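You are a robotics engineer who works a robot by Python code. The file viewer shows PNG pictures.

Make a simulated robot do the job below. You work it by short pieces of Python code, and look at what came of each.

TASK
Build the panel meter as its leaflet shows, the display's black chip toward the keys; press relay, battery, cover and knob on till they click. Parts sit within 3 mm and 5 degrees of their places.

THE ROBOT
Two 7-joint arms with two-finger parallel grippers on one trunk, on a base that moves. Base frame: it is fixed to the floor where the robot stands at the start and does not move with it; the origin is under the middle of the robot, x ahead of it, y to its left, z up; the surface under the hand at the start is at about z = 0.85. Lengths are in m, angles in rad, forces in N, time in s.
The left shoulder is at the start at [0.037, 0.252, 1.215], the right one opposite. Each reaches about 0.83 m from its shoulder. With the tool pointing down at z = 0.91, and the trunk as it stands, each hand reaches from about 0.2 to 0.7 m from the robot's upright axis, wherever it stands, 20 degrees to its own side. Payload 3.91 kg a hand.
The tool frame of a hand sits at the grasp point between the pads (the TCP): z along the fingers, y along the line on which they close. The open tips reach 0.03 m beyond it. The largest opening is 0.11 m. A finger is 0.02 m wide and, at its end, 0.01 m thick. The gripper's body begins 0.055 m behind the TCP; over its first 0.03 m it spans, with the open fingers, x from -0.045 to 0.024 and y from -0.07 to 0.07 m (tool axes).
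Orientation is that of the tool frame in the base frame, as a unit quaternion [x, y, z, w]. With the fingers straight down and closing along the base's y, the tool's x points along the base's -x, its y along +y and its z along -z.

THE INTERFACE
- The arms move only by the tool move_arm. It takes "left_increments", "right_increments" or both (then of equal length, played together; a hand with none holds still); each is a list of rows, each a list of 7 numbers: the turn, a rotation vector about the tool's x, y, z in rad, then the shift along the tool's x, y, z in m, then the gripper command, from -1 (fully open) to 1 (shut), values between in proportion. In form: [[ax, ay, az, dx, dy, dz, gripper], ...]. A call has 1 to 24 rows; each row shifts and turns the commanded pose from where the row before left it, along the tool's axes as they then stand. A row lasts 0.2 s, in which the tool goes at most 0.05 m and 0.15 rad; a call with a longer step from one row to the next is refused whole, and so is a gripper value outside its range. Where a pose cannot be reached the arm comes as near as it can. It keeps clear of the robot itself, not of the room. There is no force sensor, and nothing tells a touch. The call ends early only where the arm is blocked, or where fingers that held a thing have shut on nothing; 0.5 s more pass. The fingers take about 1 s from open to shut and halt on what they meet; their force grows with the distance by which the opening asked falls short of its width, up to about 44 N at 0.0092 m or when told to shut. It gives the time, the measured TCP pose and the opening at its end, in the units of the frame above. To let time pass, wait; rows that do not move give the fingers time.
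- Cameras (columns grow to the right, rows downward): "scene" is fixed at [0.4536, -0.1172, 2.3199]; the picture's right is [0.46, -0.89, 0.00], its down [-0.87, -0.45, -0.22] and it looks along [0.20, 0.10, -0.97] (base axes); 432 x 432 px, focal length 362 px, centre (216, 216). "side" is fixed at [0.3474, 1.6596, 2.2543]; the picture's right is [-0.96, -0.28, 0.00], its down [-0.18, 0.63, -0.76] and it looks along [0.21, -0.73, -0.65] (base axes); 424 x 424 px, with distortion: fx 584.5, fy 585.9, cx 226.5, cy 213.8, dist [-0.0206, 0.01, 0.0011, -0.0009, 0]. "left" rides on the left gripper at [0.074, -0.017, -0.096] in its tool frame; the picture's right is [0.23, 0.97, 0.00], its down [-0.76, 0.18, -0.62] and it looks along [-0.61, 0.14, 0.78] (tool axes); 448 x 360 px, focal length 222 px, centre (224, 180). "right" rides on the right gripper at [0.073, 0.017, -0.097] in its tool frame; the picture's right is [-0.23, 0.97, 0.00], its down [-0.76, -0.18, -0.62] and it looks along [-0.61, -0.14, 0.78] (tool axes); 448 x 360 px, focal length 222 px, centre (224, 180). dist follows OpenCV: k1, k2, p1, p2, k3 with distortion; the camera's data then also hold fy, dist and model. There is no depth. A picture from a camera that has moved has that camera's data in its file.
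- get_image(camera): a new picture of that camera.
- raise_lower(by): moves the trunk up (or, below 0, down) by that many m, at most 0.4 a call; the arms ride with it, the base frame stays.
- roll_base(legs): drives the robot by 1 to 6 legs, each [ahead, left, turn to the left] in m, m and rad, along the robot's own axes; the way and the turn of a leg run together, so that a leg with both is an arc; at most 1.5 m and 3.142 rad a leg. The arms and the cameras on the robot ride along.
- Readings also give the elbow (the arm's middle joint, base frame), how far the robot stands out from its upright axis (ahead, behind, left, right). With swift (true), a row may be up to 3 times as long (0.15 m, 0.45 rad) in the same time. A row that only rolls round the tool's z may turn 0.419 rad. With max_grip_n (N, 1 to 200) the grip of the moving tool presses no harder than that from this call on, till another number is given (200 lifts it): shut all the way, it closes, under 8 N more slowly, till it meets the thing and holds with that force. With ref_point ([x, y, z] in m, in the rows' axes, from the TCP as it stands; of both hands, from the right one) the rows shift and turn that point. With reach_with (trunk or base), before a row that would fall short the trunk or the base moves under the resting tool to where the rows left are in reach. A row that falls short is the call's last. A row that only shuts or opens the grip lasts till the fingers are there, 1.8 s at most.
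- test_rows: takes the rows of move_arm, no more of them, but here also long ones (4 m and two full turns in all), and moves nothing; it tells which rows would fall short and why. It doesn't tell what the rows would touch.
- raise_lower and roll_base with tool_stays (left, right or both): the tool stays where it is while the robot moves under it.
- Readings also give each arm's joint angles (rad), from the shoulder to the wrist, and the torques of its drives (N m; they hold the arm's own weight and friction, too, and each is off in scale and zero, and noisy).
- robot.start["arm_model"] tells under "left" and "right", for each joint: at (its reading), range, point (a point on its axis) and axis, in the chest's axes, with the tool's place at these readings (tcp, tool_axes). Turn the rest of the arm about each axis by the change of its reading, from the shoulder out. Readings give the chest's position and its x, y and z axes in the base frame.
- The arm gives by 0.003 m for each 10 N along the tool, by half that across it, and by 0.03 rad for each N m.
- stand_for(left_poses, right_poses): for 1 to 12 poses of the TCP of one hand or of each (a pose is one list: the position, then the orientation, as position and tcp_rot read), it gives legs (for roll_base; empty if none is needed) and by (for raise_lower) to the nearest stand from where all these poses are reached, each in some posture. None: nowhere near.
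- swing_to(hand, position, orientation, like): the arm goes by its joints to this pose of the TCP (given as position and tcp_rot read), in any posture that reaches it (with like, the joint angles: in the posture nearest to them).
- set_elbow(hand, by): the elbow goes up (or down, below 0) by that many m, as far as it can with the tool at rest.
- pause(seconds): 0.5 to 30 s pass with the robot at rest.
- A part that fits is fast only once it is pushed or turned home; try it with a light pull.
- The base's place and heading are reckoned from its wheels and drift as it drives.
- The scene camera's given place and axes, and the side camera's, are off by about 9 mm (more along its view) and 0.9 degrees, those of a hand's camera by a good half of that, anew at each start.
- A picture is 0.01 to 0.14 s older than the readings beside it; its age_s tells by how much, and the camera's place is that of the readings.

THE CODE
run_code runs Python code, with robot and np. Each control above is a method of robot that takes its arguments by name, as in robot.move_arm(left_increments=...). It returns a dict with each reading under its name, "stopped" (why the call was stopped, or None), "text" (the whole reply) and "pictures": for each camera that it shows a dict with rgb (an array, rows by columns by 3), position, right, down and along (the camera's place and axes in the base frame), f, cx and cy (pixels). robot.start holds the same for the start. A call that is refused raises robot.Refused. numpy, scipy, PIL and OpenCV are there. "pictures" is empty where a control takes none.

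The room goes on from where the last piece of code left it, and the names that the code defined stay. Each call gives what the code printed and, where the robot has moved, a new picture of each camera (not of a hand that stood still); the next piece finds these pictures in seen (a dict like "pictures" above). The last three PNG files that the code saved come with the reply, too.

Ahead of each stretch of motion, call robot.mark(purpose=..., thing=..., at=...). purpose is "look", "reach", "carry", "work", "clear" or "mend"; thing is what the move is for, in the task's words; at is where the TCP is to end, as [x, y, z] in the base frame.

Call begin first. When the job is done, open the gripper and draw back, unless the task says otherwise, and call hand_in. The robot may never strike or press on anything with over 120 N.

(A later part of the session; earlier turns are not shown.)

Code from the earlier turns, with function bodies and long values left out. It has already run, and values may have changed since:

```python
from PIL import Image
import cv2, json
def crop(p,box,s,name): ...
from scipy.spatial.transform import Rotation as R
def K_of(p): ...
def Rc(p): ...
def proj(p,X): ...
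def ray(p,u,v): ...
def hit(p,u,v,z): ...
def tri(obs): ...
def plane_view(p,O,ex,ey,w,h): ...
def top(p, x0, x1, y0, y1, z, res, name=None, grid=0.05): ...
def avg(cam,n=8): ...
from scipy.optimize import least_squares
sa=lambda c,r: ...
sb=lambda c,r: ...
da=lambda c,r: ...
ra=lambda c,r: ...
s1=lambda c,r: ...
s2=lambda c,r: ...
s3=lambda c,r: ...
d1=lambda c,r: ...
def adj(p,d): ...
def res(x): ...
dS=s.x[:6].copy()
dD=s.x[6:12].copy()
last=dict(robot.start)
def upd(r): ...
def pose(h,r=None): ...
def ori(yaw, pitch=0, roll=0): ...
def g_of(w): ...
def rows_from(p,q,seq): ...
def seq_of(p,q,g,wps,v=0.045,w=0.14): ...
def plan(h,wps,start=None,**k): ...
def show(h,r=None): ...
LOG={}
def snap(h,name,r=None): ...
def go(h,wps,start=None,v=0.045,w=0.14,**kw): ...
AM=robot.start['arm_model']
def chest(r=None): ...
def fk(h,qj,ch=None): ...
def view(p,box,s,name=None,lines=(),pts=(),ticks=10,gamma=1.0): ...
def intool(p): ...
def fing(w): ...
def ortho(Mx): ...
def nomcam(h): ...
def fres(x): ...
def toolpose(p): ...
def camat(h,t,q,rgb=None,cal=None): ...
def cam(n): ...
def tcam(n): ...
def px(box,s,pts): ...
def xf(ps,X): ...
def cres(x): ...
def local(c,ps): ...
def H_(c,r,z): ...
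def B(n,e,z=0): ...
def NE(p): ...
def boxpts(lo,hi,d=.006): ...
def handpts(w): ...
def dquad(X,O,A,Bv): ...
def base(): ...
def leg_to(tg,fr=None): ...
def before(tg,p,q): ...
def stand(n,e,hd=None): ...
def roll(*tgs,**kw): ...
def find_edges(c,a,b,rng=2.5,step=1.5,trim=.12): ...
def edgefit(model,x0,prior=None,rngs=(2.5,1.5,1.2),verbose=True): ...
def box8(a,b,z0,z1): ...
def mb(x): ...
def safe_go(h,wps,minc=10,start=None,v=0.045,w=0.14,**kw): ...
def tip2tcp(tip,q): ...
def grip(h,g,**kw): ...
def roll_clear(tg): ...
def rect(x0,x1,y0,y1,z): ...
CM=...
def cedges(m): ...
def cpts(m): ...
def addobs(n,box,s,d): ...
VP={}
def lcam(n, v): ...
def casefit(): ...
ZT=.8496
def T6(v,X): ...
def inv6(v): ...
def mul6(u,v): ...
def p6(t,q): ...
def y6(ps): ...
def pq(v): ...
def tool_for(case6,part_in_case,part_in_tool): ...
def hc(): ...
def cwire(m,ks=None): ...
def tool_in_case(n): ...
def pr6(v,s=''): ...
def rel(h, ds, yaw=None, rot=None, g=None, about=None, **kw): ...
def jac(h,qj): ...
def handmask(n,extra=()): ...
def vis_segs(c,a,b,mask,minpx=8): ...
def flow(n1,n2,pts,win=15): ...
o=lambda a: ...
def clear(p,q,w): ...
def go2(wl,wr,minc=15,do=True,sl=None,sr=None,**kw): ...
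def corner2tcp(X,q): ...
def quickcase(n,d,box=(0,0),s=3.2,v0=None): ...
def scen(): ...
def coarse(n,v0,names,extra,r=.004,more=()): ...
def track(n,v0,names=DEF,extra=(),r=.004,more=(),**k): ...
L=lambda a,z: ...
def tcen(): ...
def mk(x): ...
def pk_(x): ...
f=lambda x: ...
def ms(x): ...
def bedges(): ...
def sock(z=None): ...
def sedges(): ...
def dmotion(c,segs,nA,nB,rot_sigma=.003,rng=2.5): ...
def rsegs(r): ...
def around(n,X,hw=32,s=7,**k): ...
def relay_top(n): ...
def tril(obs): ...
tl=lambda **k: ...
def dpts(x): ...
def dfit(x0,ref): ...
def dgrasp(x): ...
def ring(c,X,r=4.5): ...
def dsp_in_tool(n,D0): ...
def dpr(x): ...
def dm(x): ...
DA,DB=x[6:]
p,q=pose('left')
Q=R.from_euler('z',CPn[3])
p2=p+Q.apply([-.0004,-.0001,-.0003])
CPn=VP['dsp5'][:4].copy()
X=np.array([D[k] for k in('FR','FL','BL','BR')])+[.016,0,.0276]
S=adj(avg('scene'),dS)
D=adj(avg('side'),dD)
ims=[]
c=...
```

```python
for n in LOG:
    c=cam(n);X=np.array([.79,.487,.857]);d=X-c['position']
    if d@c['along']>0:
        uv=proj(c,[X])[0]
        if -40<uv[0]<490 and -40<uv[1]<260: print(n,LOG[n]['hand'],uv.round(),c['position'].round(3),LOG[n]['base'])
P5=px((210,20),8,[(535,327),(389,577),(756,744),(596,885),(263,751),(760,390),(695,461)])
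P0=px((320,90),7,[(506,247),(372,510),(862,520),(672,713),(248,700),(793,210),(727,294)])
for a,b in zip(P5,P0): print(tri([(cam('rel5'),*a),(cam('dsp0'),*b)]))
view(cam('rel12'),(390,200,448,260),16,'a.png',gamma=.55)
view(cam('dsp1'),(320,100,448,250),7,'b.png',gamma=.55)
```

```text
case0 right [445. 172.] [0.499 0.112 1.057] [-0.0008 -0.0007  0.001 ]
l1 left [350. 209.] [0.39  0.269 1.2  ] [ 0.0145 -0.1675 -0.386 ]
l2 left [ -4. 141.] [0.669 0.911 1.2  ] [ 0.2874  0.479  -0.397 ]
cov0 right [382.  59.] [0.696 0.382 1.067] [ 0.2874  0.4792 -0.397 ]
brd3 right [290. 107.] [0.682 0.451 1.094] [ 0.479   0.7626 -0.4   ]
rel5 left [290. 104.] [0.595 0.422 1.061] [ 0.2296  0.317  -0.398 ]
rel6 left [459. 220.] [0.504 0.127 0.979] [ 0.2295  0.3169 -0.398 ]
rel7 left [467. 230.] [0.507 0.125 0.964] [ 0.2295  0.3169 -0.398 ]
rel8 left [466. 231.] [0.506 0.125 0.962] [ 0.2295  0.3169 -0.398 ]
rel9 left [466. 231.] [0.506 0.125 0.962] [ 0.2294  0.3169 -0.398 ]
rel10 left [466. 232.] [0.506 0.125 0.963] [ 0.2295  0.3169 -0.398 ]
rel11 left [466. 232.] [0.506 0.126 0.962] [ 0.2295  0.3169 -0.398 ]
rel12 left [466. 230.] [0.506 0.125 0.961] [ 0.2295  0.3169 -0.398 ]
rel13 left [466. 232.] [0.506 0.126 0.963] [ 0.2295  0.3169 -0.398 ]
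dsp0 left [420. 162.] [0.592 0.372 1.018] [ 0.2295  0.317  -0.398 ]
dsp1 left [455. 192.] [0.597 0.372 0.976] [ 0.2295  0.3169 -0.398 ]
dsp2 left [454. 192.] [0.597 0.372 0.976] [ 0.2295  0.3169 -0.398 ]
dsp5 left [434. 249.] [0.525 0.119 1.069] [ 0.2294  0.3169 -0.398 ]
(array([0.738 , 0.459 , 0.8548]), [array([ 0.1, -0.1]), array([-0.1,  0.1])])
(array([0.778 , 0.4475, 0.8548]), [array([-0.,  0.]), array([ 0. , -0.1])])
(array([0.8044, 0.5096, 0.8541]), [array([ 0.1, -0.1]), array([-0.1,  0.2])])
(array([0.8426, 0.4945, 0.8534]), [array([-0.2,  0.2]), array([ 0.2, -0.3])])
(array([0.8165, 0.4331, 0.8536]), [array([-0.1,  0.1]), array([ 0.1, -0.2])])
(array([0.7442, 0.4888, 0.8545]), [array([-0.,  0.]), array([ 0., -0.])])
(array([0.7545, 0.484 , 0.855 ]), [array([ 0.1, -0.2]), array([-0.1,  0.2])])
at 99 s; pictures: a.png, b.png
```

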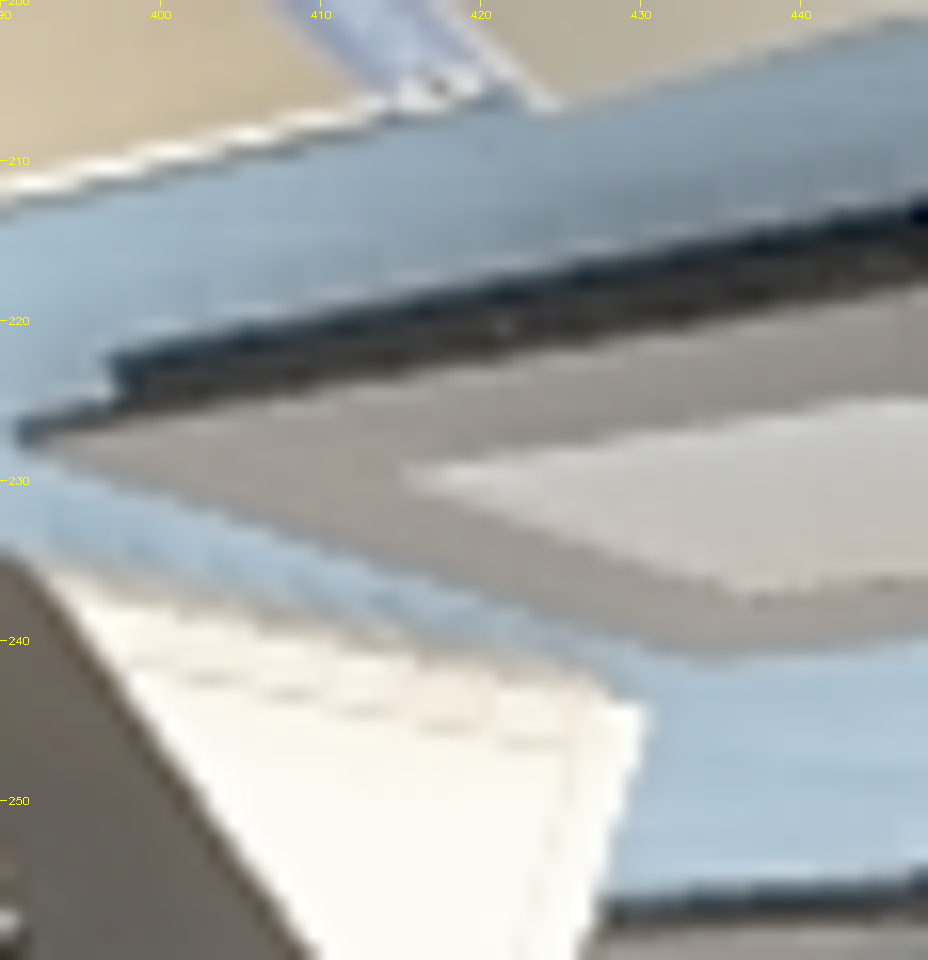

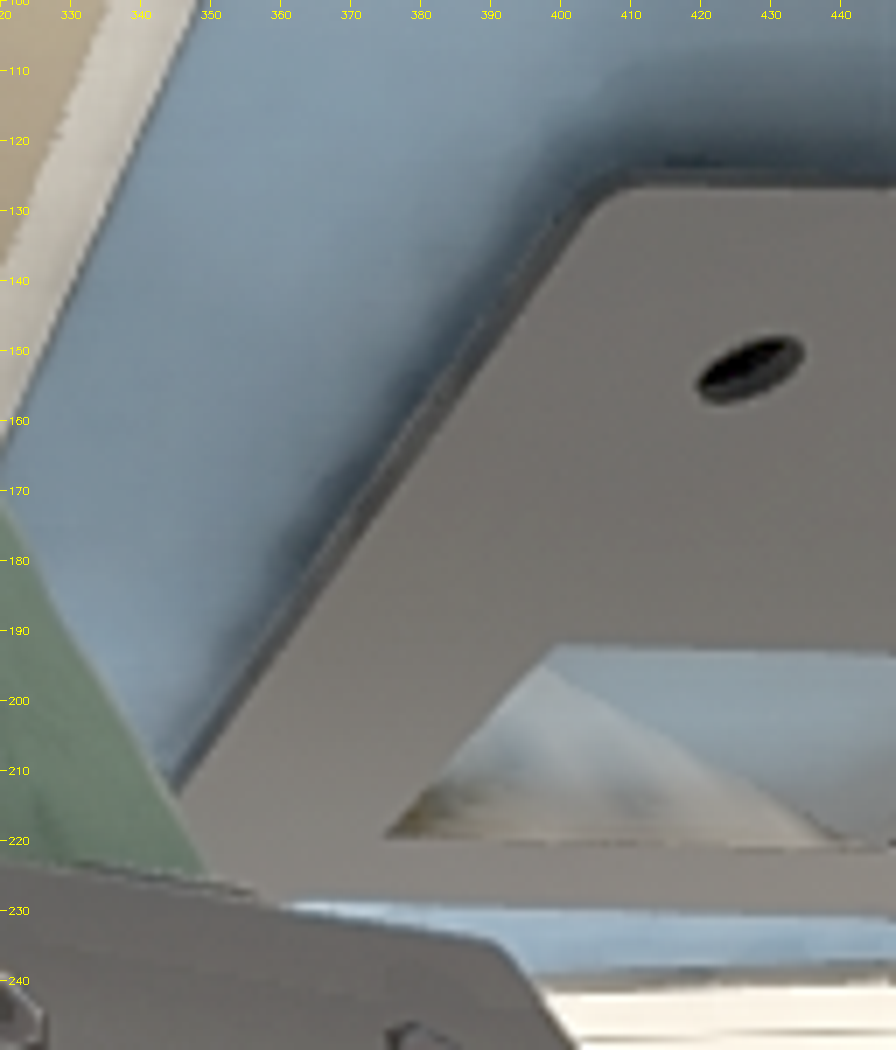

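```python
VM=dict(a=.058,b=.062,wx0=-.0045,wx1=.0365,wy=.0335,kx=-.0382,kh=.0058,kw=.0068,ky=-.002,kp=.02,t=.0024)
def vedges(m):
    a,b=m['a'],m['b'];r=.004;P=lambda x,y,z=0:np.array([x,y,z],float)
    E={'F':(P(-a,-b+r),P(-a,b-r)),'B':(P(a,-b+r),P(a,b-r)),'L':(P(-a+r,b),P(a-r,b)),'R':(P(-a+r,-b),P(a-r,-b)),
       'wF':(P(m['wx0'],-m['wy']),P(m['wx0'],m['wy'])),'wB':(P(m['wx1'],-m['wy']),P(m['wx1'],m['wy'])),'wL':(P(m['wx0'],m['wy']),P(m['wx1'],m['wy'])),'wR':(P(m['wx0'],-m['wy']),P(m['wx1'],-m['wy']))}
    for k in 'FBLR': E['u'+k]=tuple(p-[0,0,m['t']] for p in E[k])
    for i in range(3):
        y=m['ky']+i*m['kp'];Q=rect(m['kx']-m['kh'],m['kx']+m['kh'],y-m['kw'],y+m['kw'],0)
        for j,s in enumerate('FLBR'): E['k%d'%i+s]=(Q[j],Q[j+1])
    return E
KH=['k%d'%i+s for i in range(3) for s in 'FLBR'];WN=['wF','wB','wL','wR']
def circ(x,y,z,r,n=25): return np.array([[x+r*np.cos(a),y+r*np.sin(a),z] for a in np.linspace(0,2*np.pi,n)])
def vwire(m): return [np.array(e) for k,e in vedges(m).items() if k[0]!='u']+[circ(CM['kx'],CM['ky'],0,.004)]
Pm=np.array([[CM['kx'],CM['ky'],0],[VM['wx0'],-VM['wy'],0],[VM['wx0'],VM['wy'],0],[VM['wx1'],VM['wy'],0],[VM['wx1'],-VM['wy'],0]])
s=least_squares(lambda v:np.r_[(proj(cam('rel5'),xf(v,Pm))-P5[:5]).ravel(),(proj(cam('dsp0'),xf(v,Pm))-P0[:5]).ravel()],[.79,.48,.856,-.38]);print(s.x,np.degrees(s.x[3]),s.fun.round(1));V0=s.x
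Pb=px((0,0),1.6,np.array([(1113,971),(1116,1038),(1210,1038),(1201,1089),(1113,1089)])-[716,864])
s=least_squares(lambda v:np.r_[(proj(cam('brd3'),xf(v,Pm))-Pb).ravel(),(v[2]-.856)/.002],V0);print(s.x,np.degrees(s.x[3]),s.fun.round(1));Vb=s.x
view(local(cam('rel5'),V0),(210,20,380,150),7,'a.png',vwire(VM),gamma=.55)
view(local(cam('brd3'),Vb),(210,30,370,160),7,'b.png',vwire(VM),gamma=.55)
view(local(cam('rel12'),V0),(385,200,448,260),14,'c.png',vwire(VM),gamma=.55)
```

```text
[ 0.7903  0.4762  0.8571 -0.4305] -24.666299354922497 [-1.4  3.2  0.9 -2.6  0.7 -0.8 -1.3 -0.2 -1.7 -1.8 -0.3  4.   1.8 -2.8  1.9 -0.5 -0.2  0.1 -1.2 -1.2]
[ 0.7895  0.4762  0.8575 -0.4048] -23.1960019538539 [ 0.7  4.6 -0.4 -3.2  2.5 -1.7 -1.1  0.3 -1.9 -0.9  0.7]
at 99 s; pictures: a.png, b.png, c.png
```

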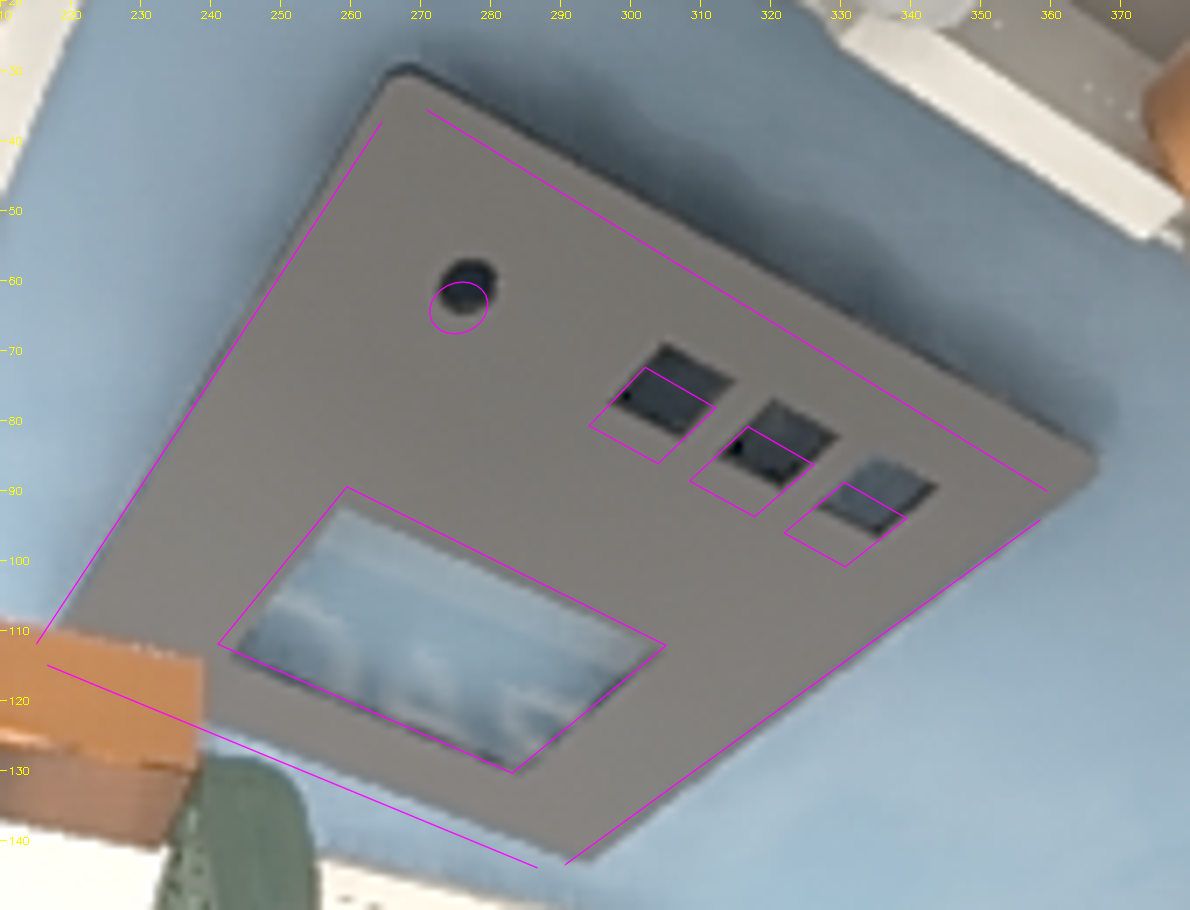

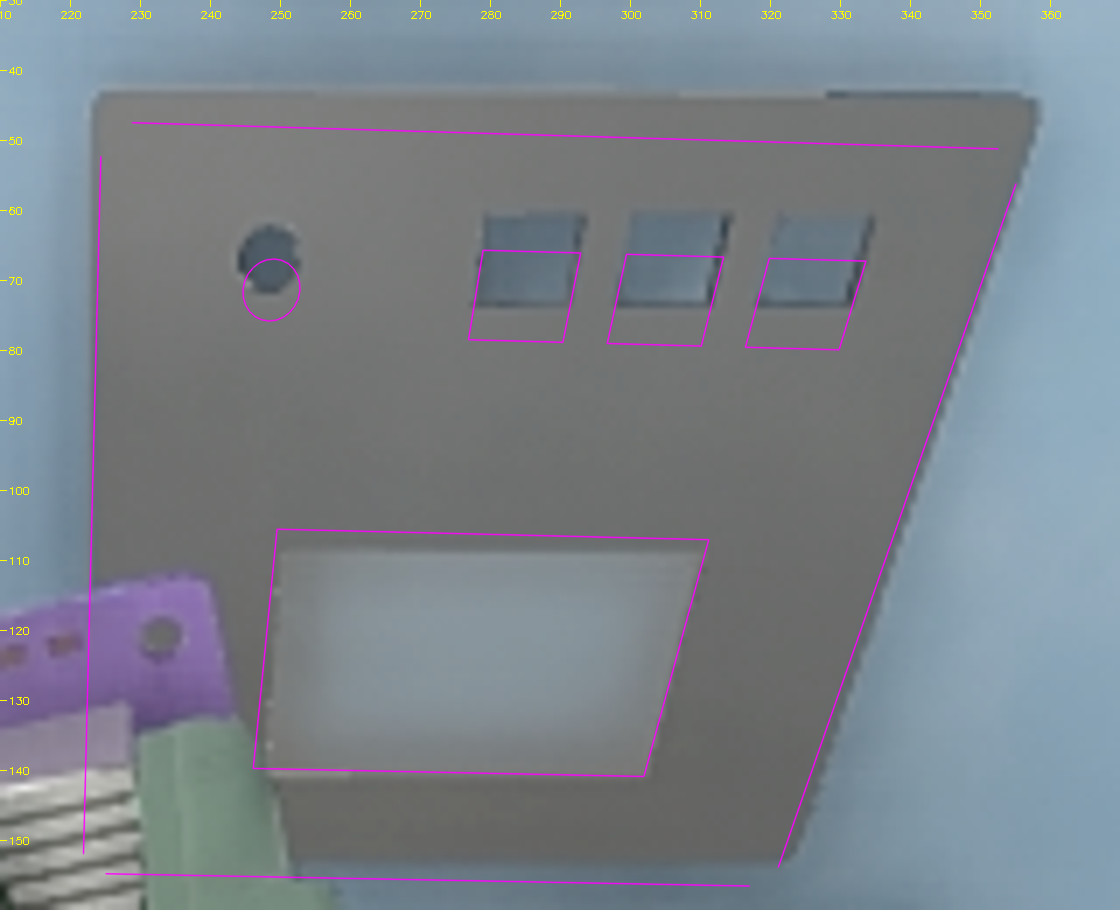

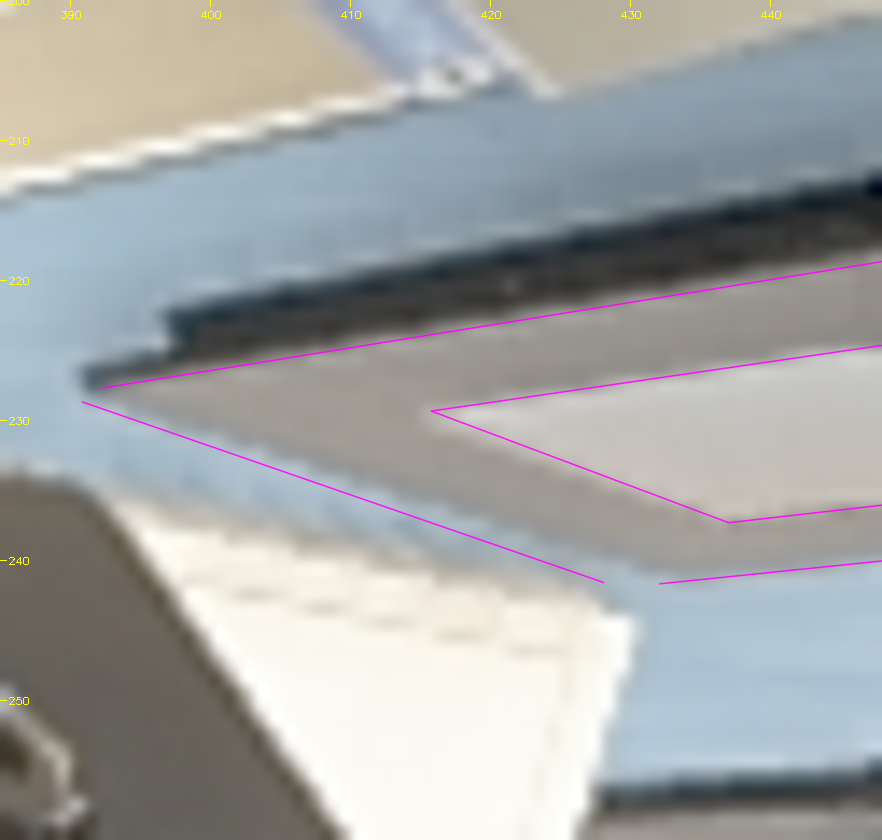

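```python
VM.update(wx0=.003,wx1=.043,wy=.033)
Pm=np.array([[CM['kx'],CM['ky'],0],[VM['wx0'],-VM['wy'],0],[VM['wx0'],VM['wy'],0],[VM['wx1'],VM['wy'],0],[VM['wx1'],-VM['wy'],0]])
s=least_squares(lambda v:np.r_[(proj(cam('rel5'),xf(v,Pm))-P5[:5]).ravel(),(proj(cam('dsp0'),xf(v,Pm))-P0[:5]).ravel()],[.79,.48,.856,-.38]);print(s.x,np.degrees(s.x[3]),s.fun.round(1));V0=s.x
s=least_squares(lambda v:np.r_[(proj(cam('brd3'),xf(v,Pm))-Pb).ravel(),(v[2]-.856)/.002],V0);print(s.x,np.degrees(s.x[3]),s.fun.round(1));Vb=s.x
keys=['a','b','wx0','wx1','wy','kx','kh','kw','ky','kp']
use={'rel5':['F','B','L','R']+WN+KH,'dsp0':['F','B','R']+WN+KH[:4],'dsp1':['F','B','R','wF','wR','wB'],'rel12':['B','R','L','wR','wB','wL'],'rel6':['B','R','L','wR','wB','wL'],'brd3':['B','L','R']+WN+KH}
def mk(x):
    m=dict(VM);m.update(zip(keys,x[8:]));return m
x0=np.r_[V0,Vb,[VM[k] for k in keys]]
ext={'rel5':[boxpts([-.012,-.012,.02],[.012,.012,.042],1)],'brd3':[boxpts([-.03,-.045,.03],[.03,.012,.045],1)]}
FR=[]
for n,ks in use.items():
    v=Vb if n=='brd3' else V0;c=local(cam(n),v);mask=handmask(n,ext.get(n,()));E=vedges(VM)
    for k in ks:
        a,b=E[k]
        for sa,sb in vis_segs(c,a,b,mask,minpx=7): L=np.linalg.norm(b-a);FR.append((n,k,np.linalg.norm(sa-a)/L,np.linalg.norm(sb-a)/L))
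CC={n:cam(n) for n in use}
def model(x):
    E=vedges(mk(x));cs={n:local(CC[n],x[4:8] if n=='brd3' else x[:4]) for n in use}
    return [(cs[n],E[k][0]+f0*(E[k][1]-E[k][0]),E[k][0]+f1*(E[k][1]-E[k][0])) for n,k,f0,f1 in FR]
x=edgefit(model,x0,lambda x:[(x[6]-x[2])/.002]);print(x[:4],np.degrees(x[3]),x[4:8],np.degrees(x[7]),{k:round(v*1000,1) for k,v in mk(x).items()})
V0,Vb=x[:4],x[4:8];VM1=mk(x)
view(local(cam('rel5'),V0),(210,20,380,150),7,'a.png',vwire(VM1),gamma=.55)
view(local(cam('brd3'),Vb),(210,30,370,160),7,'b.png',vwire(VM1),gamma=.55)
view(local(cam('rel12'),V0),(385,200,448,260),14,'c.png',vwire(VM1)+[rect(-.0545,.0545,-.0586,.0586,ZT-V0[2]),np.array(vedges(VM1)['uR'])],gamma=.45)
```

```text
[ 0.7877  0.4793  0.855  -0.3898] -22.33145458674035 [ 0.1  0.1  0.1  0.1 -0.1 -0.5 -0.4 -0.1 -0.6  0.   0.1  0.4  0.3 -0.1 -0.2  0.   0.4 -0.4 -0.1 -0. ]
[ 0.7855  0.4784  0.8553 -0.3736] -21.406299503649542 [-0.   0.3 -0.1 -0.2  1.3 -0.6 -0.9  0.1 -0.5  0.5 -0.4]
edge res [(25, 0.12, 0.11), (15, 0.05, 0.08), (25, -0.02, 0.11), (25, 0.37, 0.17), (23, 0.17, 0.09), (14, -0.11, 0.78), (10, 0.16, 0.7), (11, -0.32, 0.13), (5, 0.42, 0.04), (5, -0.09, 0.06), (5, -0.17, 0.0), (5, 0.26, 0.05), (5, 0.21, 0.06), (5, -0.11, 0.08), (5, -0.04, 0.08), (5, 0.26, 0.05), (4, 0.17, 0.26), (5, -0.05, 0.08), (4, -0.08, 0.07), (5, 0.43, 0.16), (25, -0.18, 0.13), (25, -0.3, 0.18), (25, 0.36, 0.1), (23, -0.23, 0.12), (17, 0.08, 0.47), (16, 0.14, 0.07), (15, 0.37, 0.15), (5, -0.04, 0.05), (7, 0.42, 0.03), (7, -0.71, 0.05), (11, 0.06, 0.12), (9, -0.57, 0.13), (25, -0.3, 0.07), (21, -0.23, 0.19), (16, 0.1, 0.33), (24, -0.48, 0.3), (22, 0.21, 0.12), (13, 0.19, 0.14), (13, 0.46, 0.09), (25, -0.54, 0.1), (3, -0.43, 0.12), (15, -0.56, 0.12), (11, 0.52, 0.08), (6, -0.46, 0.15), (19, 0.34, 0.12), (25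, -0.09, 0.08), (18, -0.45, 0.03), (25, 0.26, 0.07), (13, 0.02, 0.03), (15, 0.11, 0.15), (8, 0.06, 0.32), (6, -0.16, 0.34), (6, -0.27, 0.45), (6, -0.2, 0.04), (6, -0.11, 0.16), (6, -0.7, 0.07), (6, 0.52, 0.71), (6, 0.5, 0.65), (6, -0.08, 0.17), (6, 0.02, 0.08), (5, 0.8, 0.64), (4, -0.02, 0.01), (6, -0.03, 0.15)]
[ 0.787   0.4787  0.8567 -0.3943] -22.593648324524075 [ 0.7865  0.4783  0.856  -0.385 ] -22.056254438832138 {'a': np.float64(59.0), 'b': np.float64(63.5), 'wx0': np.float64(2.1), 'wx1': np.float64(41.6), 'wy': np.float64(33.0), 'kx': np.float64(-38.9), 'kh': np.float64(5.9), 'kw': np.float64(6.8), 'ky': np.float64(-1.9), 'kp': np.float64(20.1), 't': 2.4}
at 99 s; pictures: a.png, b.png, c.png
```

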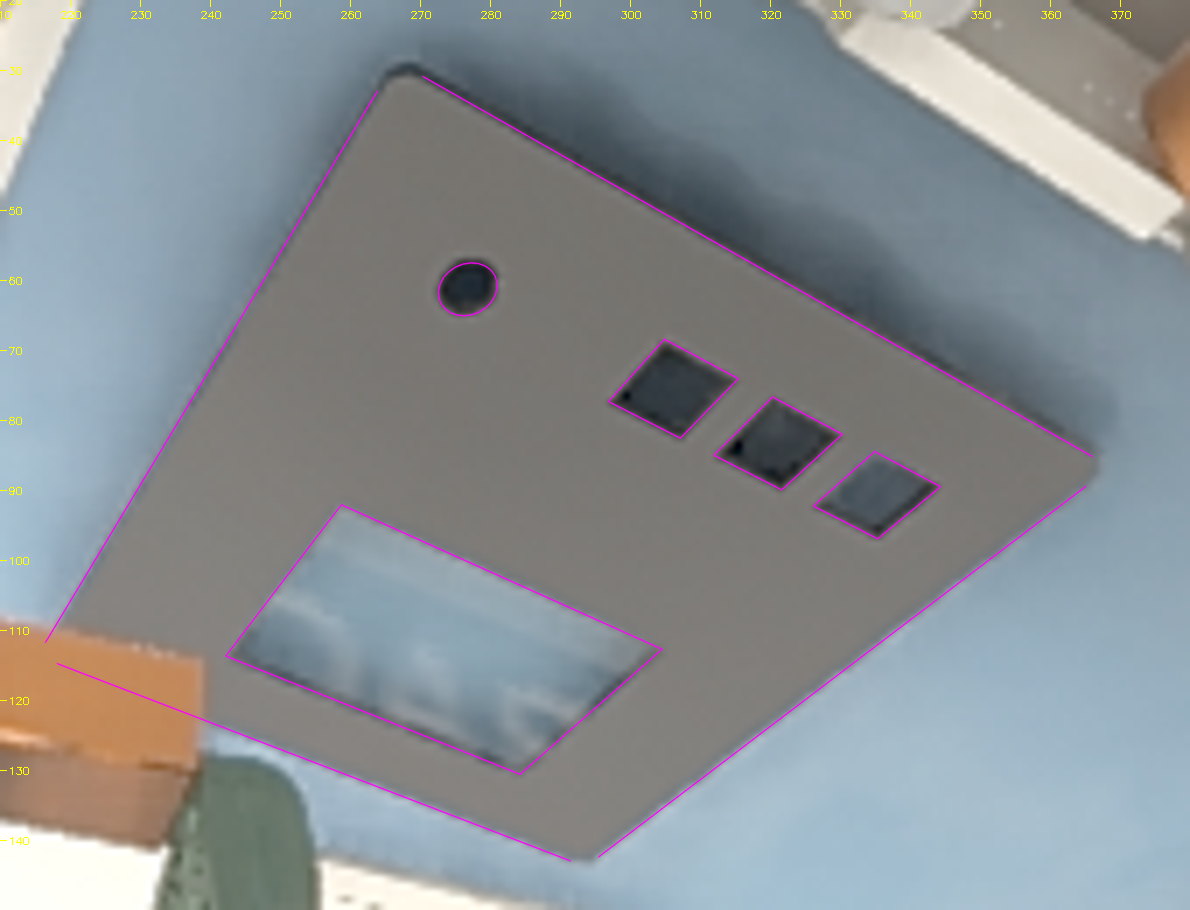

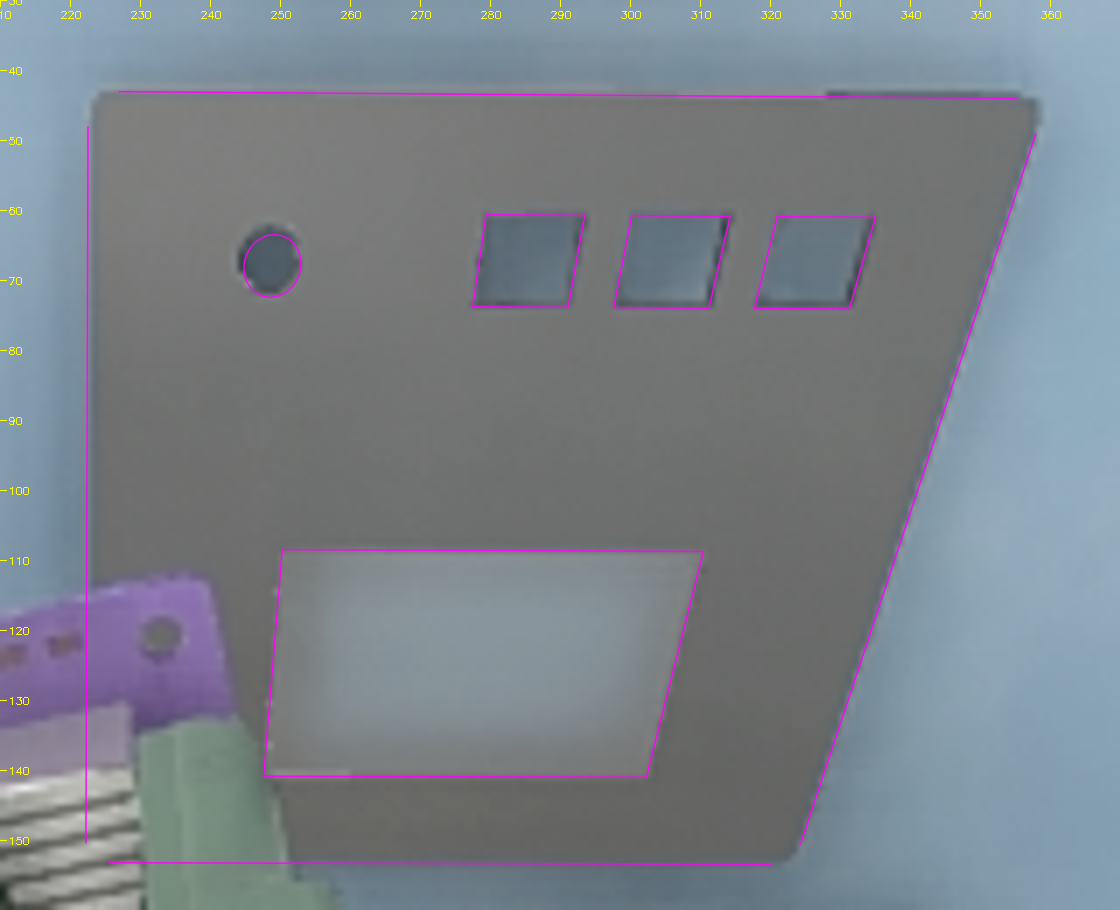

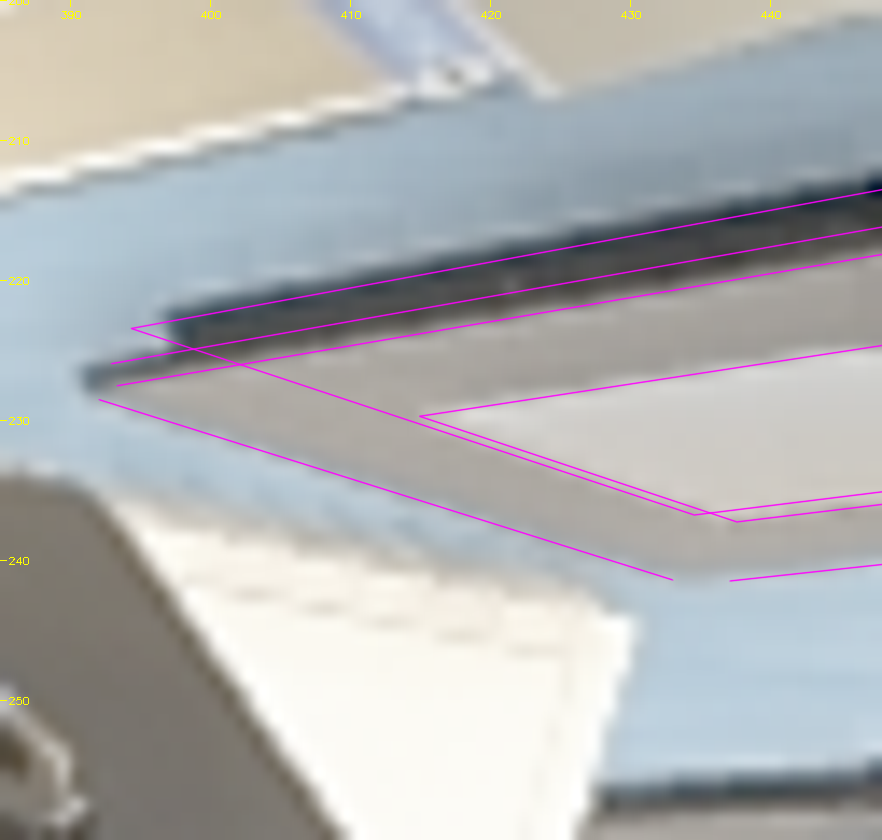

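```python
for h in('left','right'): print(h,np.array(AM[h]['range']).tolist());show(h)
print(last['chest position'],last['chest axes'],base(),NE(base()),NE(V0),NE(CPn))
def ik(h,p,q,q0,wq=.02,ch=None):
    lo,hi=np.array(AM[h]['range']).T
    def f(x):
        P_,Q_,_=fk(h,x,ch);return np.r_[(P_-p)*10,(Q_*q.inv()).as_rotvec()*2,wq*(x-q0)]
    s=least_squares(f,np.clip(q0,lo+.01,hi-.01),bounds=(lo,hi));return s.x,np.abs(s.fun[:6]).max(),fk(h,s.x,ch)[2][3]
cy=np.degrees(V0[3]);tg=stand(.09,NE(V0)[1])
for h,yy,dyaw in(('left',.073,-90),('left',.073,90),('left',.10,0),('right',-.073,90),('right',-.073,-90),('right',-.10,0)):
    p,q=before(tg,xf(V0,[0,yy,.026]),ori(cy+dyaw))
    print(h,dyaw,*ik(h,p,q,np.array(last[h+'_joint angles'])))
view(cam('dsp0'),(40,90,360,230),4,'a.png',gamma=.5)
```

```text
left [[-1.15192, 2.96706], [-0.40143, 2.56563], [-2.56563, 2.56563], [0.03491, 2.51327], [-2.86234, 2.86234], [-2.00713, 2.00713], [-3.00197, 3.00197]]
left [0.5942 0.1238 0.9695] ypr [-5.8431 -0.3082 -0.704 ] w 0.076 q [1.716, 0.148, -1.559, 1.665, 1.419, -1.564, 1.808] tau [16.45, -0.72, 9.8, 0.39, -0.06, 0.14, 0.09] elb [0.6698, 0.425, 1.1611]
right [[-1.15192, 2.96706], [-0.40143, 2.56563], [-2.56563, 2.56563], [0.03491, 2.51327], [-2.86234, 2.86234], [-2.00713, 2.00713], [-3.00197, 3.00197]]
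right [ 0.4741 -0.0884  0.9902] ypr [10.2129  0.2487  0.2079] w 0.0602 q [1.894, 1.1, -1.712, 2.182, -1.634, 1.461, -2.634] tau [12.64, 0.03, 6.7, 1.34, -0.2, 0.06, -0.19] elb [0.2182, -0.2586, 1.2145]
[0.2429, 0.31, 1.2194] [[0.8804, -0.3697, -0.297], [0.3872, 0.922, 0.0], [0.2739, -0.115, 0.9549]] [ 0.2294  0.3169 -0.398 ] [0.0895 0.3808] [0.5416 0.7451] [0.4989 0.3427]
left -90 [ 1.6973  0.3961 -1.7665  1.6674  1.379  -1.3277 -0.2587] 0.00041341367548039325 [0.6854 0.5073 1.1522]
left 90 [ 1.5108  0.4085 -1.5233  1.6669  1.2313 -1.5064  2.8333] 0.00020501749810903117 [0.6728 0.5164 1.1025]
left 0 [ 1.629   0.4795 -1.6773  1.7107  1.3225 -1.388   1.2669] 0.0001082522662953139 [0.6831 0.5363 1.1358]
right 90 [ 2.2263  0.0786 -2.4968  1.8218 -1.5732  0.6354 -3.002 ] 0.29553771245239574 [ 0.4556 -0.0614  1.3065]
right -90 [ 1.556   0.4043 -1.5823  1.6635 -1.8741  1.4644 -0.2947] 0.00046791249041404587 [ 0.4013 -0.1418  1.1143]
right 0 [ 1.6591  0.4709 -1.7167  1.707  -1.7967  1.36   -1.8685] 0.00015309567769778744 [ 0.3933 -0.1615  1.1436]
at 99 s; pictures: a.png
```

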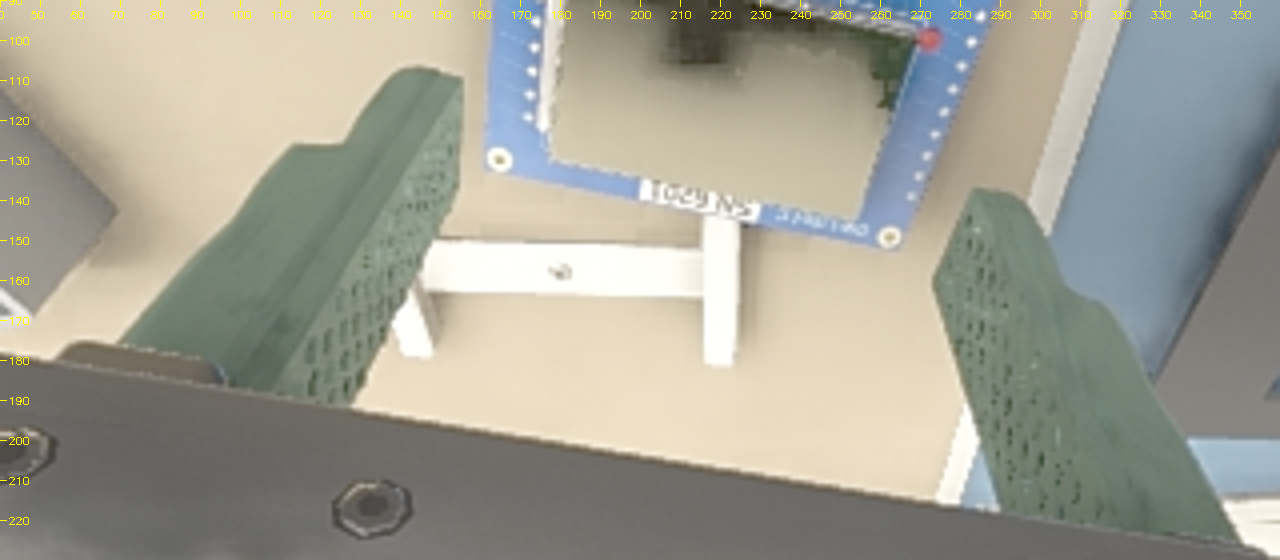

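```python
ims=[]
for n in('dsp0','leaf'):
    t=tcam(n);w=LOG[n]['w'];t=dict(t);t['rgb']=(255*(t['rgb']/255.)**.5).astype(np.uint8)
    for s in(-1,1):
        im=plane_view(t,[-.016,s*w/2,.036],[.0001,0,0],[0,0,-.0001],320,500).copy()
        cv2.rectangle(im,(60,60),(260,499),(255,0,255),1)
        for k in range(1,8): cv2.line(im,(0,60+k*50),(15,60+k*50),(255,0,0),1)
        ims.append(im)
Image.fromarray(np.hstack(ims)).save('a.png')
snap('left','x0');snap('right','x1')
view(cam('x0'),(0,0,448,270),2.8,'b.png',gamma=.6);view(cam('x1'),(0,0,448,270),2.8,'c.png',gamma=.6)
```

```text
at 99 s; pictures: a.png, b.png, c.png
```

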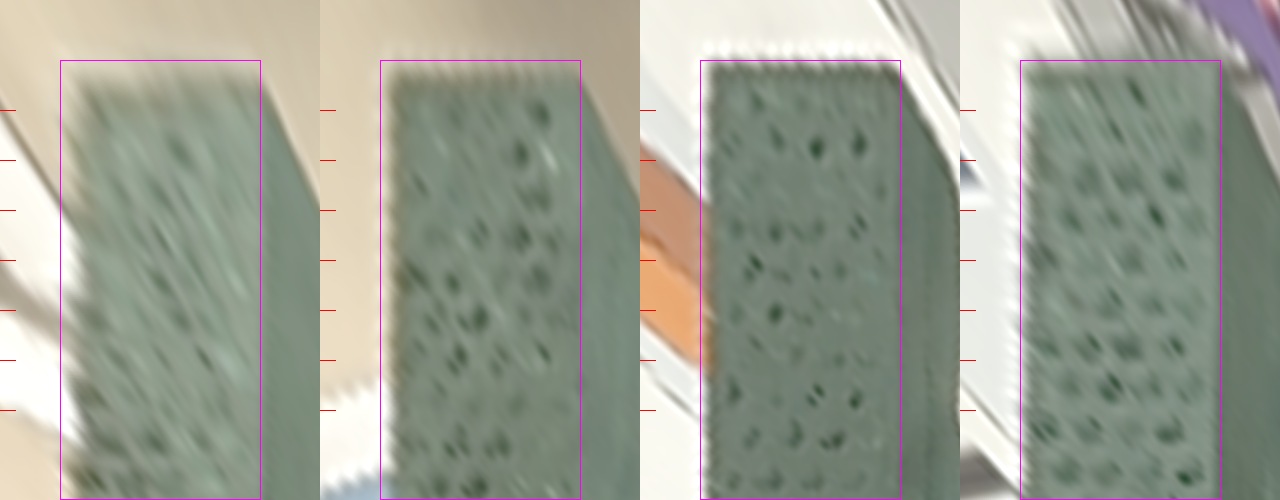

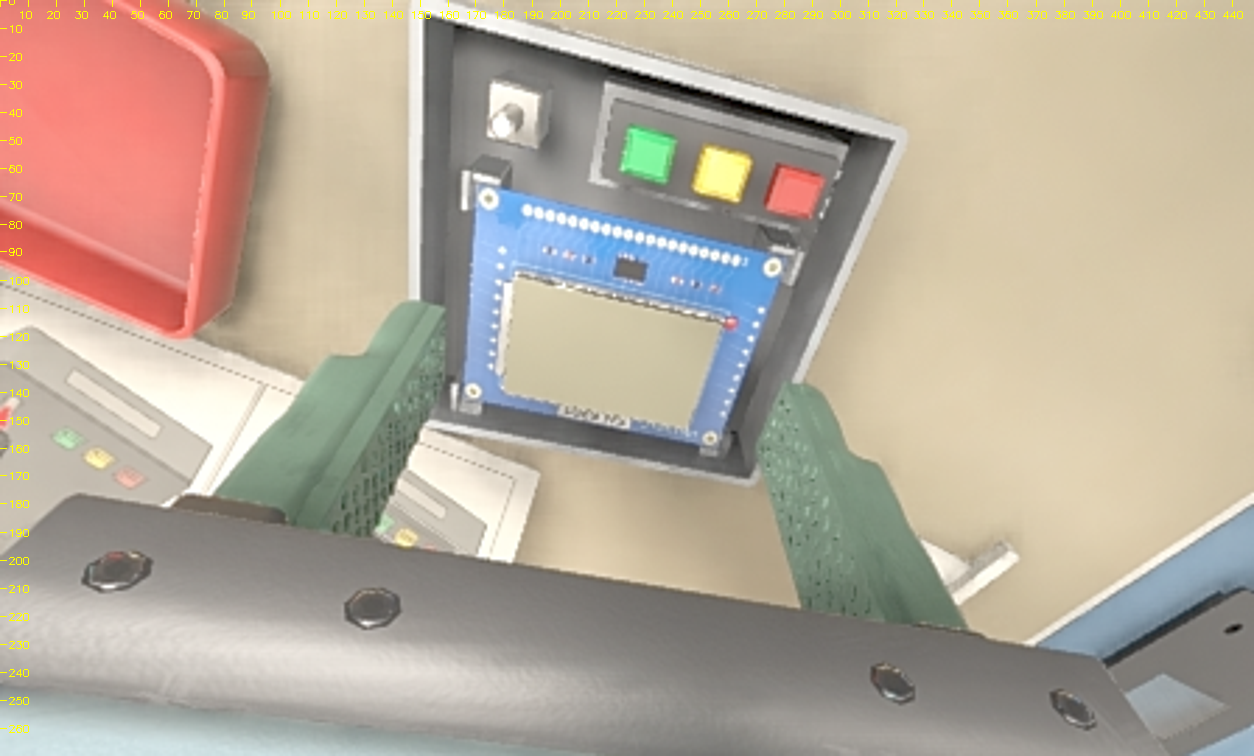

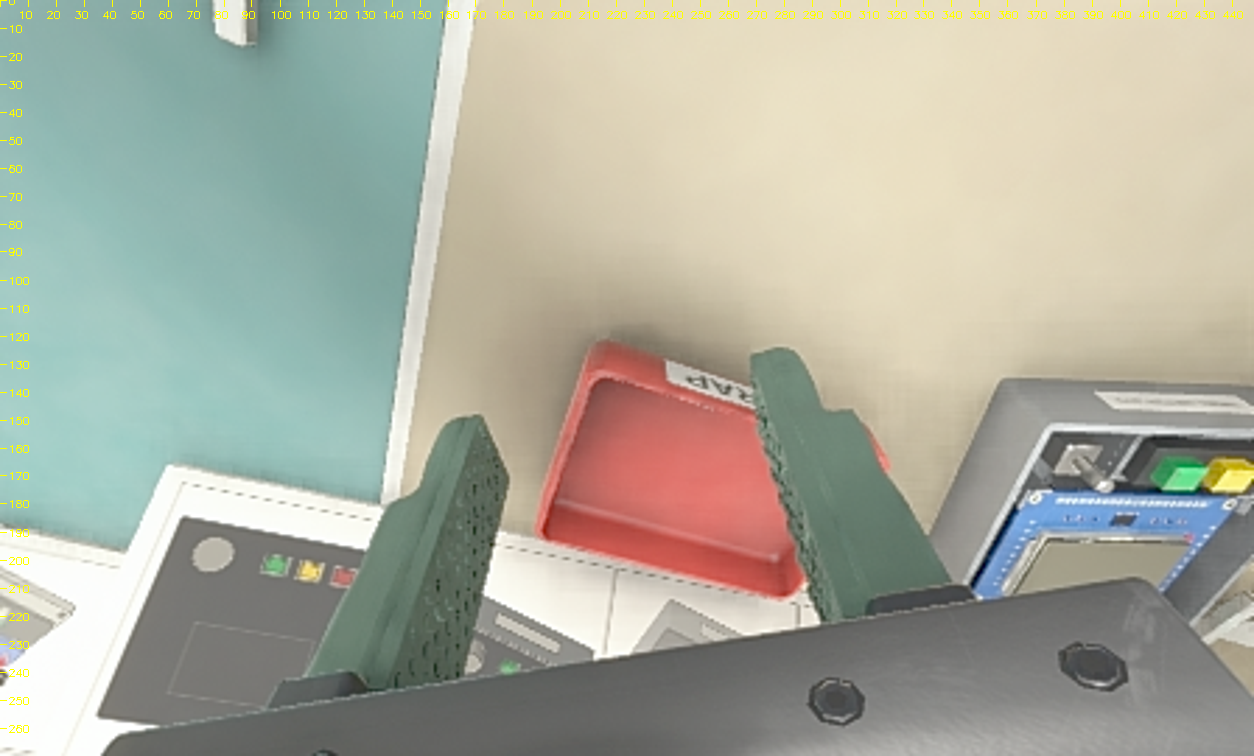

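```python
ims=[]
cand=sorted(LOG,key=lambda n:LOG[n]['w'])[:8];print([(n,LOG[n]['w'],LOG[n]['hand']) for n in cand])
for n,s in(('x1',1),('x0',-1),('rel5',-1),('cov0',1)):
    t=tcam(n);w=LOG[n]['w'];t=dict(t);t['rgb']=(255*(t['rgb']/255.)**.5).astype(np.uint8)
    im=plane_view(t,[.01,s*(w/2-.006),.036],[0,s*.0001,0],[0,0,-.0001],320,500).copy()
    cv2.rectangle(im,(60,60),(160,499),(255,0,255),1)
    for k in range(1,8): cv2.line(im,(0,60+k*50),(15,60+k*50),(255,0,0),1)
    ims.append(im)
Image.fromarray(np.hstack(ims)).save('a.png')
def clamp(v,gap=0,dz=0,dep=.0055,ll=3,lr=10):
    # v: cover top pose; returns tool poses; dep: tips below the top; contact 1.5 mm under the top
    cy=np.degrees(v[3]);o={}
    ql=ori(cy-90,ll);qr=ori(cy,0,lr)
    o['left']=(xf(v,[0,.0625+gap,dz-.0015])-ql.apply([-.01,0,.03-dep+.0015]),ql)
    o['right']=(xf(v,[0,-.0625-gap,dz-.0015])-qr.apply([0,.01,.03-dep+.0015+.0025]),qr)
    return o
o=clamp(V0);print({h:(o[h][0],R.from_euler('z',-V0[3]).apply(o[h][1].apply([0,0,1]))) for h in o})
VC=np.array([CPn[0],CPn[1],ZT+.045,CPn[3]])
for n_,e_ in((.09,.545),(.12,.545),(.12,.58),(.14,.55)):
    tg=stand(n_,e_)
    for nm,v in(('cov',V0),('case',VC)):
        for h in('left','right'):
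            r_=ik(h,*before(tg,*clamp(v)[h]),np.array(last[h+'_joint angles']));print(n_,e_,nm,h,r_[0].round(2),round(r_[1],4))
```

```text
Traceback (most recent call last):
  File "code89", line 2, in <module>
    cand=sorted(LOG,key=lambda n:LOG[n]['w'])[:8];print([(n,LOG[n]['w'],LOG[n]['hand']) for n in cand])
         ~~~~~~^^^^^^^^^^^^^^^^^^^^^^^^^^^^^^
  File "code89", line 2, in <lambda>
    cand=sorted(LOG,key=lambda n:LOG[n]['w'])[:8];print([(n,LOG[n]['w'],LOG[n]['hand']) for n in cand])
                                 ~~~~~~^^^^^
KeyError: 'w'
at 99 s; pictures: none, as the robot has not moved
```

```python
ims=[]
for n,s in(('x1',1),('x0',-1),('rel5',-1),('cov0',1)):
    t=tcam(n);w=LOG[n]['w'];t=dict(t);t['rgb']=(255*(t['rgb']/255.)**.5).astype(np.uint8)
    im=plane_view(t,[.01,s*(w/2-.006),.036],[0,s*.0001,0],[0,0,-.0001],320,500).copy()
    cv2.rectangle(im,(60,60),(160,499),(255,0,255),1)
    for k in range(1,8): cv2.line(im,(0,60+k*50),(15,60+k*50),(255,0,0),1)
    ims.append(im)
Image.fromarray(np.hstack(ims)).save('a.png')
def clamp(v,gap=0,dz=0,dep=.0055,ll=3,lr=10):
    cy=np.degrees(v[3]);o={}
    ql=ori(cy-90,ll);qr=ori(cy,0,lr)
    o['left']=(xf(v,[0,.0625+gap,dz-.0015])-ql.apply([-.01,0,.03-dep+.0015]),ql)
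    o['right']=(xf(v,[0,-.0625-gap,dz-.0015])-qr.apply([0,.01,.03-dep+.0015+.0025]),qr)
    return o
o=clamp(V0);print({h:(o[h][0],R.from_euler('z',-V0[3]).apply(o[h][1].apply([0,0,1]))) for h in o})
VC=np.array([CPn[0],CPn[1],ZT+.045,CPn[3]])
for n_,e_ in((.09,.545),(.12,.545),(.12,.58),(.14,.55)):
    tg=stand(n_,e_)
    for nm,v in(('cov',V0),('case',VC)):
        for h in('left','right'):
            r_=ik(h,*before(tg,*clamp(v)[h]),np.array(last[h+'_joint angles']));print(n_,e_,nm,h,r_[0].round(2),round(r_[1],4))
        qf=np.array([1.7,.4,-1.7,1.7,1.4,-1.4,-.3])
        r_=ik('right',*before(tg,xf(v,[0,-.074,.025]),ori(np.degrees(v[3])+90,3)),qf);print('     flip',r_[0].round(2),round(r_[1],4))
```

```text
{'left': (array([0.8153, 0.5469, 0.8807]), array([-0.    , -0.0523, -0.9986])), 'right': (array([0.7573, 0.4073, 0.8816]), array([ 0.    ,  0.1736, -0.9848]))}
0.09 0.545 cov left [ 1.66  0.93 -1.73  1.81  1.4  -1.25 -0.66] 0.0005
0.09 0.545 cov right [ 1.61 -0.08 -1.67  1.22 -1.75  1.24 -1.82] 0.0002
     flip [ 1.62 -0.17 -1.68  1.11  1.39 -1.35 -0.26] 0.0002
0.09 0.545 case left [ 1.69 -0.12 -1.69  1.43  1.39 -1.4   0.3 ] 0.0003
0.09 0.545 case right [ 1.73  1.02 -1.72  1.89 -1.57  1.25 -2.59] 0.0
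     flip [ 1.73  0.98 -1.71  1.93  1.44 -1.33 -0.91] 0.0001
0.12 0.545 cov left [ 1.68  0.98 -1.77  1.93  1.36 -1.23 -0.59] 0.0005
0.12 0.545 cov right [ 1.59 -0.05 -1.67  1.35 -1.81  1.26 -1.72] 0.0002
     flip [ 1.61 -0.14 -1.69  1.25  1.36 -1.36 -0.15] 0.0001
0.12 0.545 case left [ 1.69 -0.11 -1.71  1.53  1.38 -1.4   0.4 ] 0.0003
0.12 0.545 case right [ 1.73  1.08 -1.74  2.   -1.61  1.23 -2.53] 0.0
     flip [ 1.72  1.04 -1.72  2.05  1.41 -1.32 -0.84] 0.0001
0.12 0.58 cov left [ 1.69  0.9  -1.79  1.94  1.35 -1.23 -0.49] 0.0005
0.12 0.58 cov right [ 1.59  0.06 -1.66  1.47 -1.82  1.27 -1.71] 0.0002
     flip [ 1.62 -0.03 -1.7   1.39  1.35 -1.36 -0.13] 0.0001
0.12 0.58 case left [ 1.68 -0.22 -1.7   1.4   1.38 -1.4   0.37] 0.0003
0.12 0.58 case right [ 1.74  1.16 -1.75  1.98 -1.58  1.23 -2.64] 0.0001
     flip [ 1.72  1.12 -1.72  2.03  1.43 -1.31 -0.94] 0.0001
0.14 0.55 cov left [ 1.69  1.01 -1.8   2.01  1.34 -1.22 -0.53] 0.0005
0.14 0.55 cov right [ 1.58 -0.02 -1.66  1.45 -1.84  1.28 -1.65] 0.0002
     flip [ 1.61 -0.11 -1.7   1.35  1.34 -1.37 -0.08] 0.0001
0.14 0.55 case left [ 1.69 -0.13 -1.72  1.58  1.37 -1.4   0.47] 0.0003
0.14 0.55 case right [ 1.73  1.13 -1.75  2.08 -1.63  1.23 -2.51] 0.0
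     flip [ 1.72  1.09 -1.74  2.12  1.39 -1.32 -0.82] 0.0001
at 99 s; pictures: a.png
```

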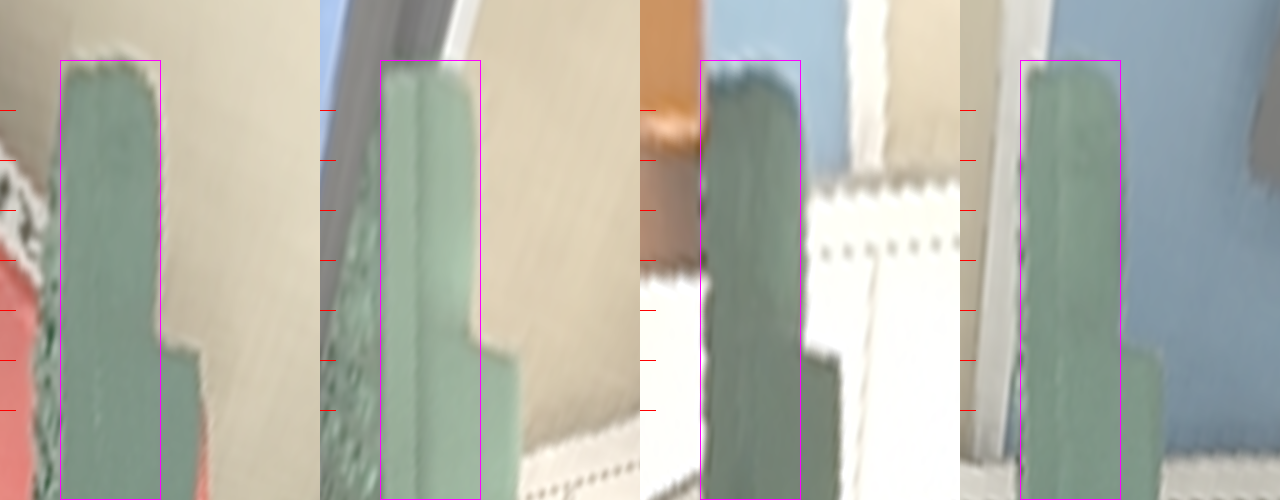

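```python
HB=.0625
def clamp(v,gap=0,dz=0,dep=.006,ll=1.0,lr=1.0):
    cy=np.degrees(v[3]);o={}
    ql=ori(cy-90,ll);qr=ori(cy,0,lr)
    o['left']=(xf(v,[0,HB+gap,dz-.0015])-ql.apply([-.01,0,.03-dep+.0015]),ql)
    o['right']=(xf(v,[0,-HB-gap,dz-.0015])-qr.apply([0,.01,.03-dep+.0015]),qr)
    return o
for n_,e_ in((.12,.56),(.135,.55)):
    tg=stand(n_,e_);rows={}
    for h in('left','right'):
        seq=[(*before(tg,*clamp(v,g,dz)[h]),0.) for v,g,dz in((V0,.02,.08),(V0,.008,0),(V0,-.004,0),(V0,-.004,.065),((V0+VC)/2,-.004,.045),(VC,-.004,.025),(VC,-.004,0),(VC,.006,0),(VC,-.012,.01),(VC,-.02,.01))]
        rows[h+'_increments']=rows_from(*pose(h),seq)
    print(robot.test_rows(**rows)['text']);roll_clear(tg)
```

```text
every row is in reach
roll clearance {'left': 96, 'right': 114}
every row is in reach
roll clearance {'left': 89, 'right': 102}
at 99 s; pictures: scene, side
```

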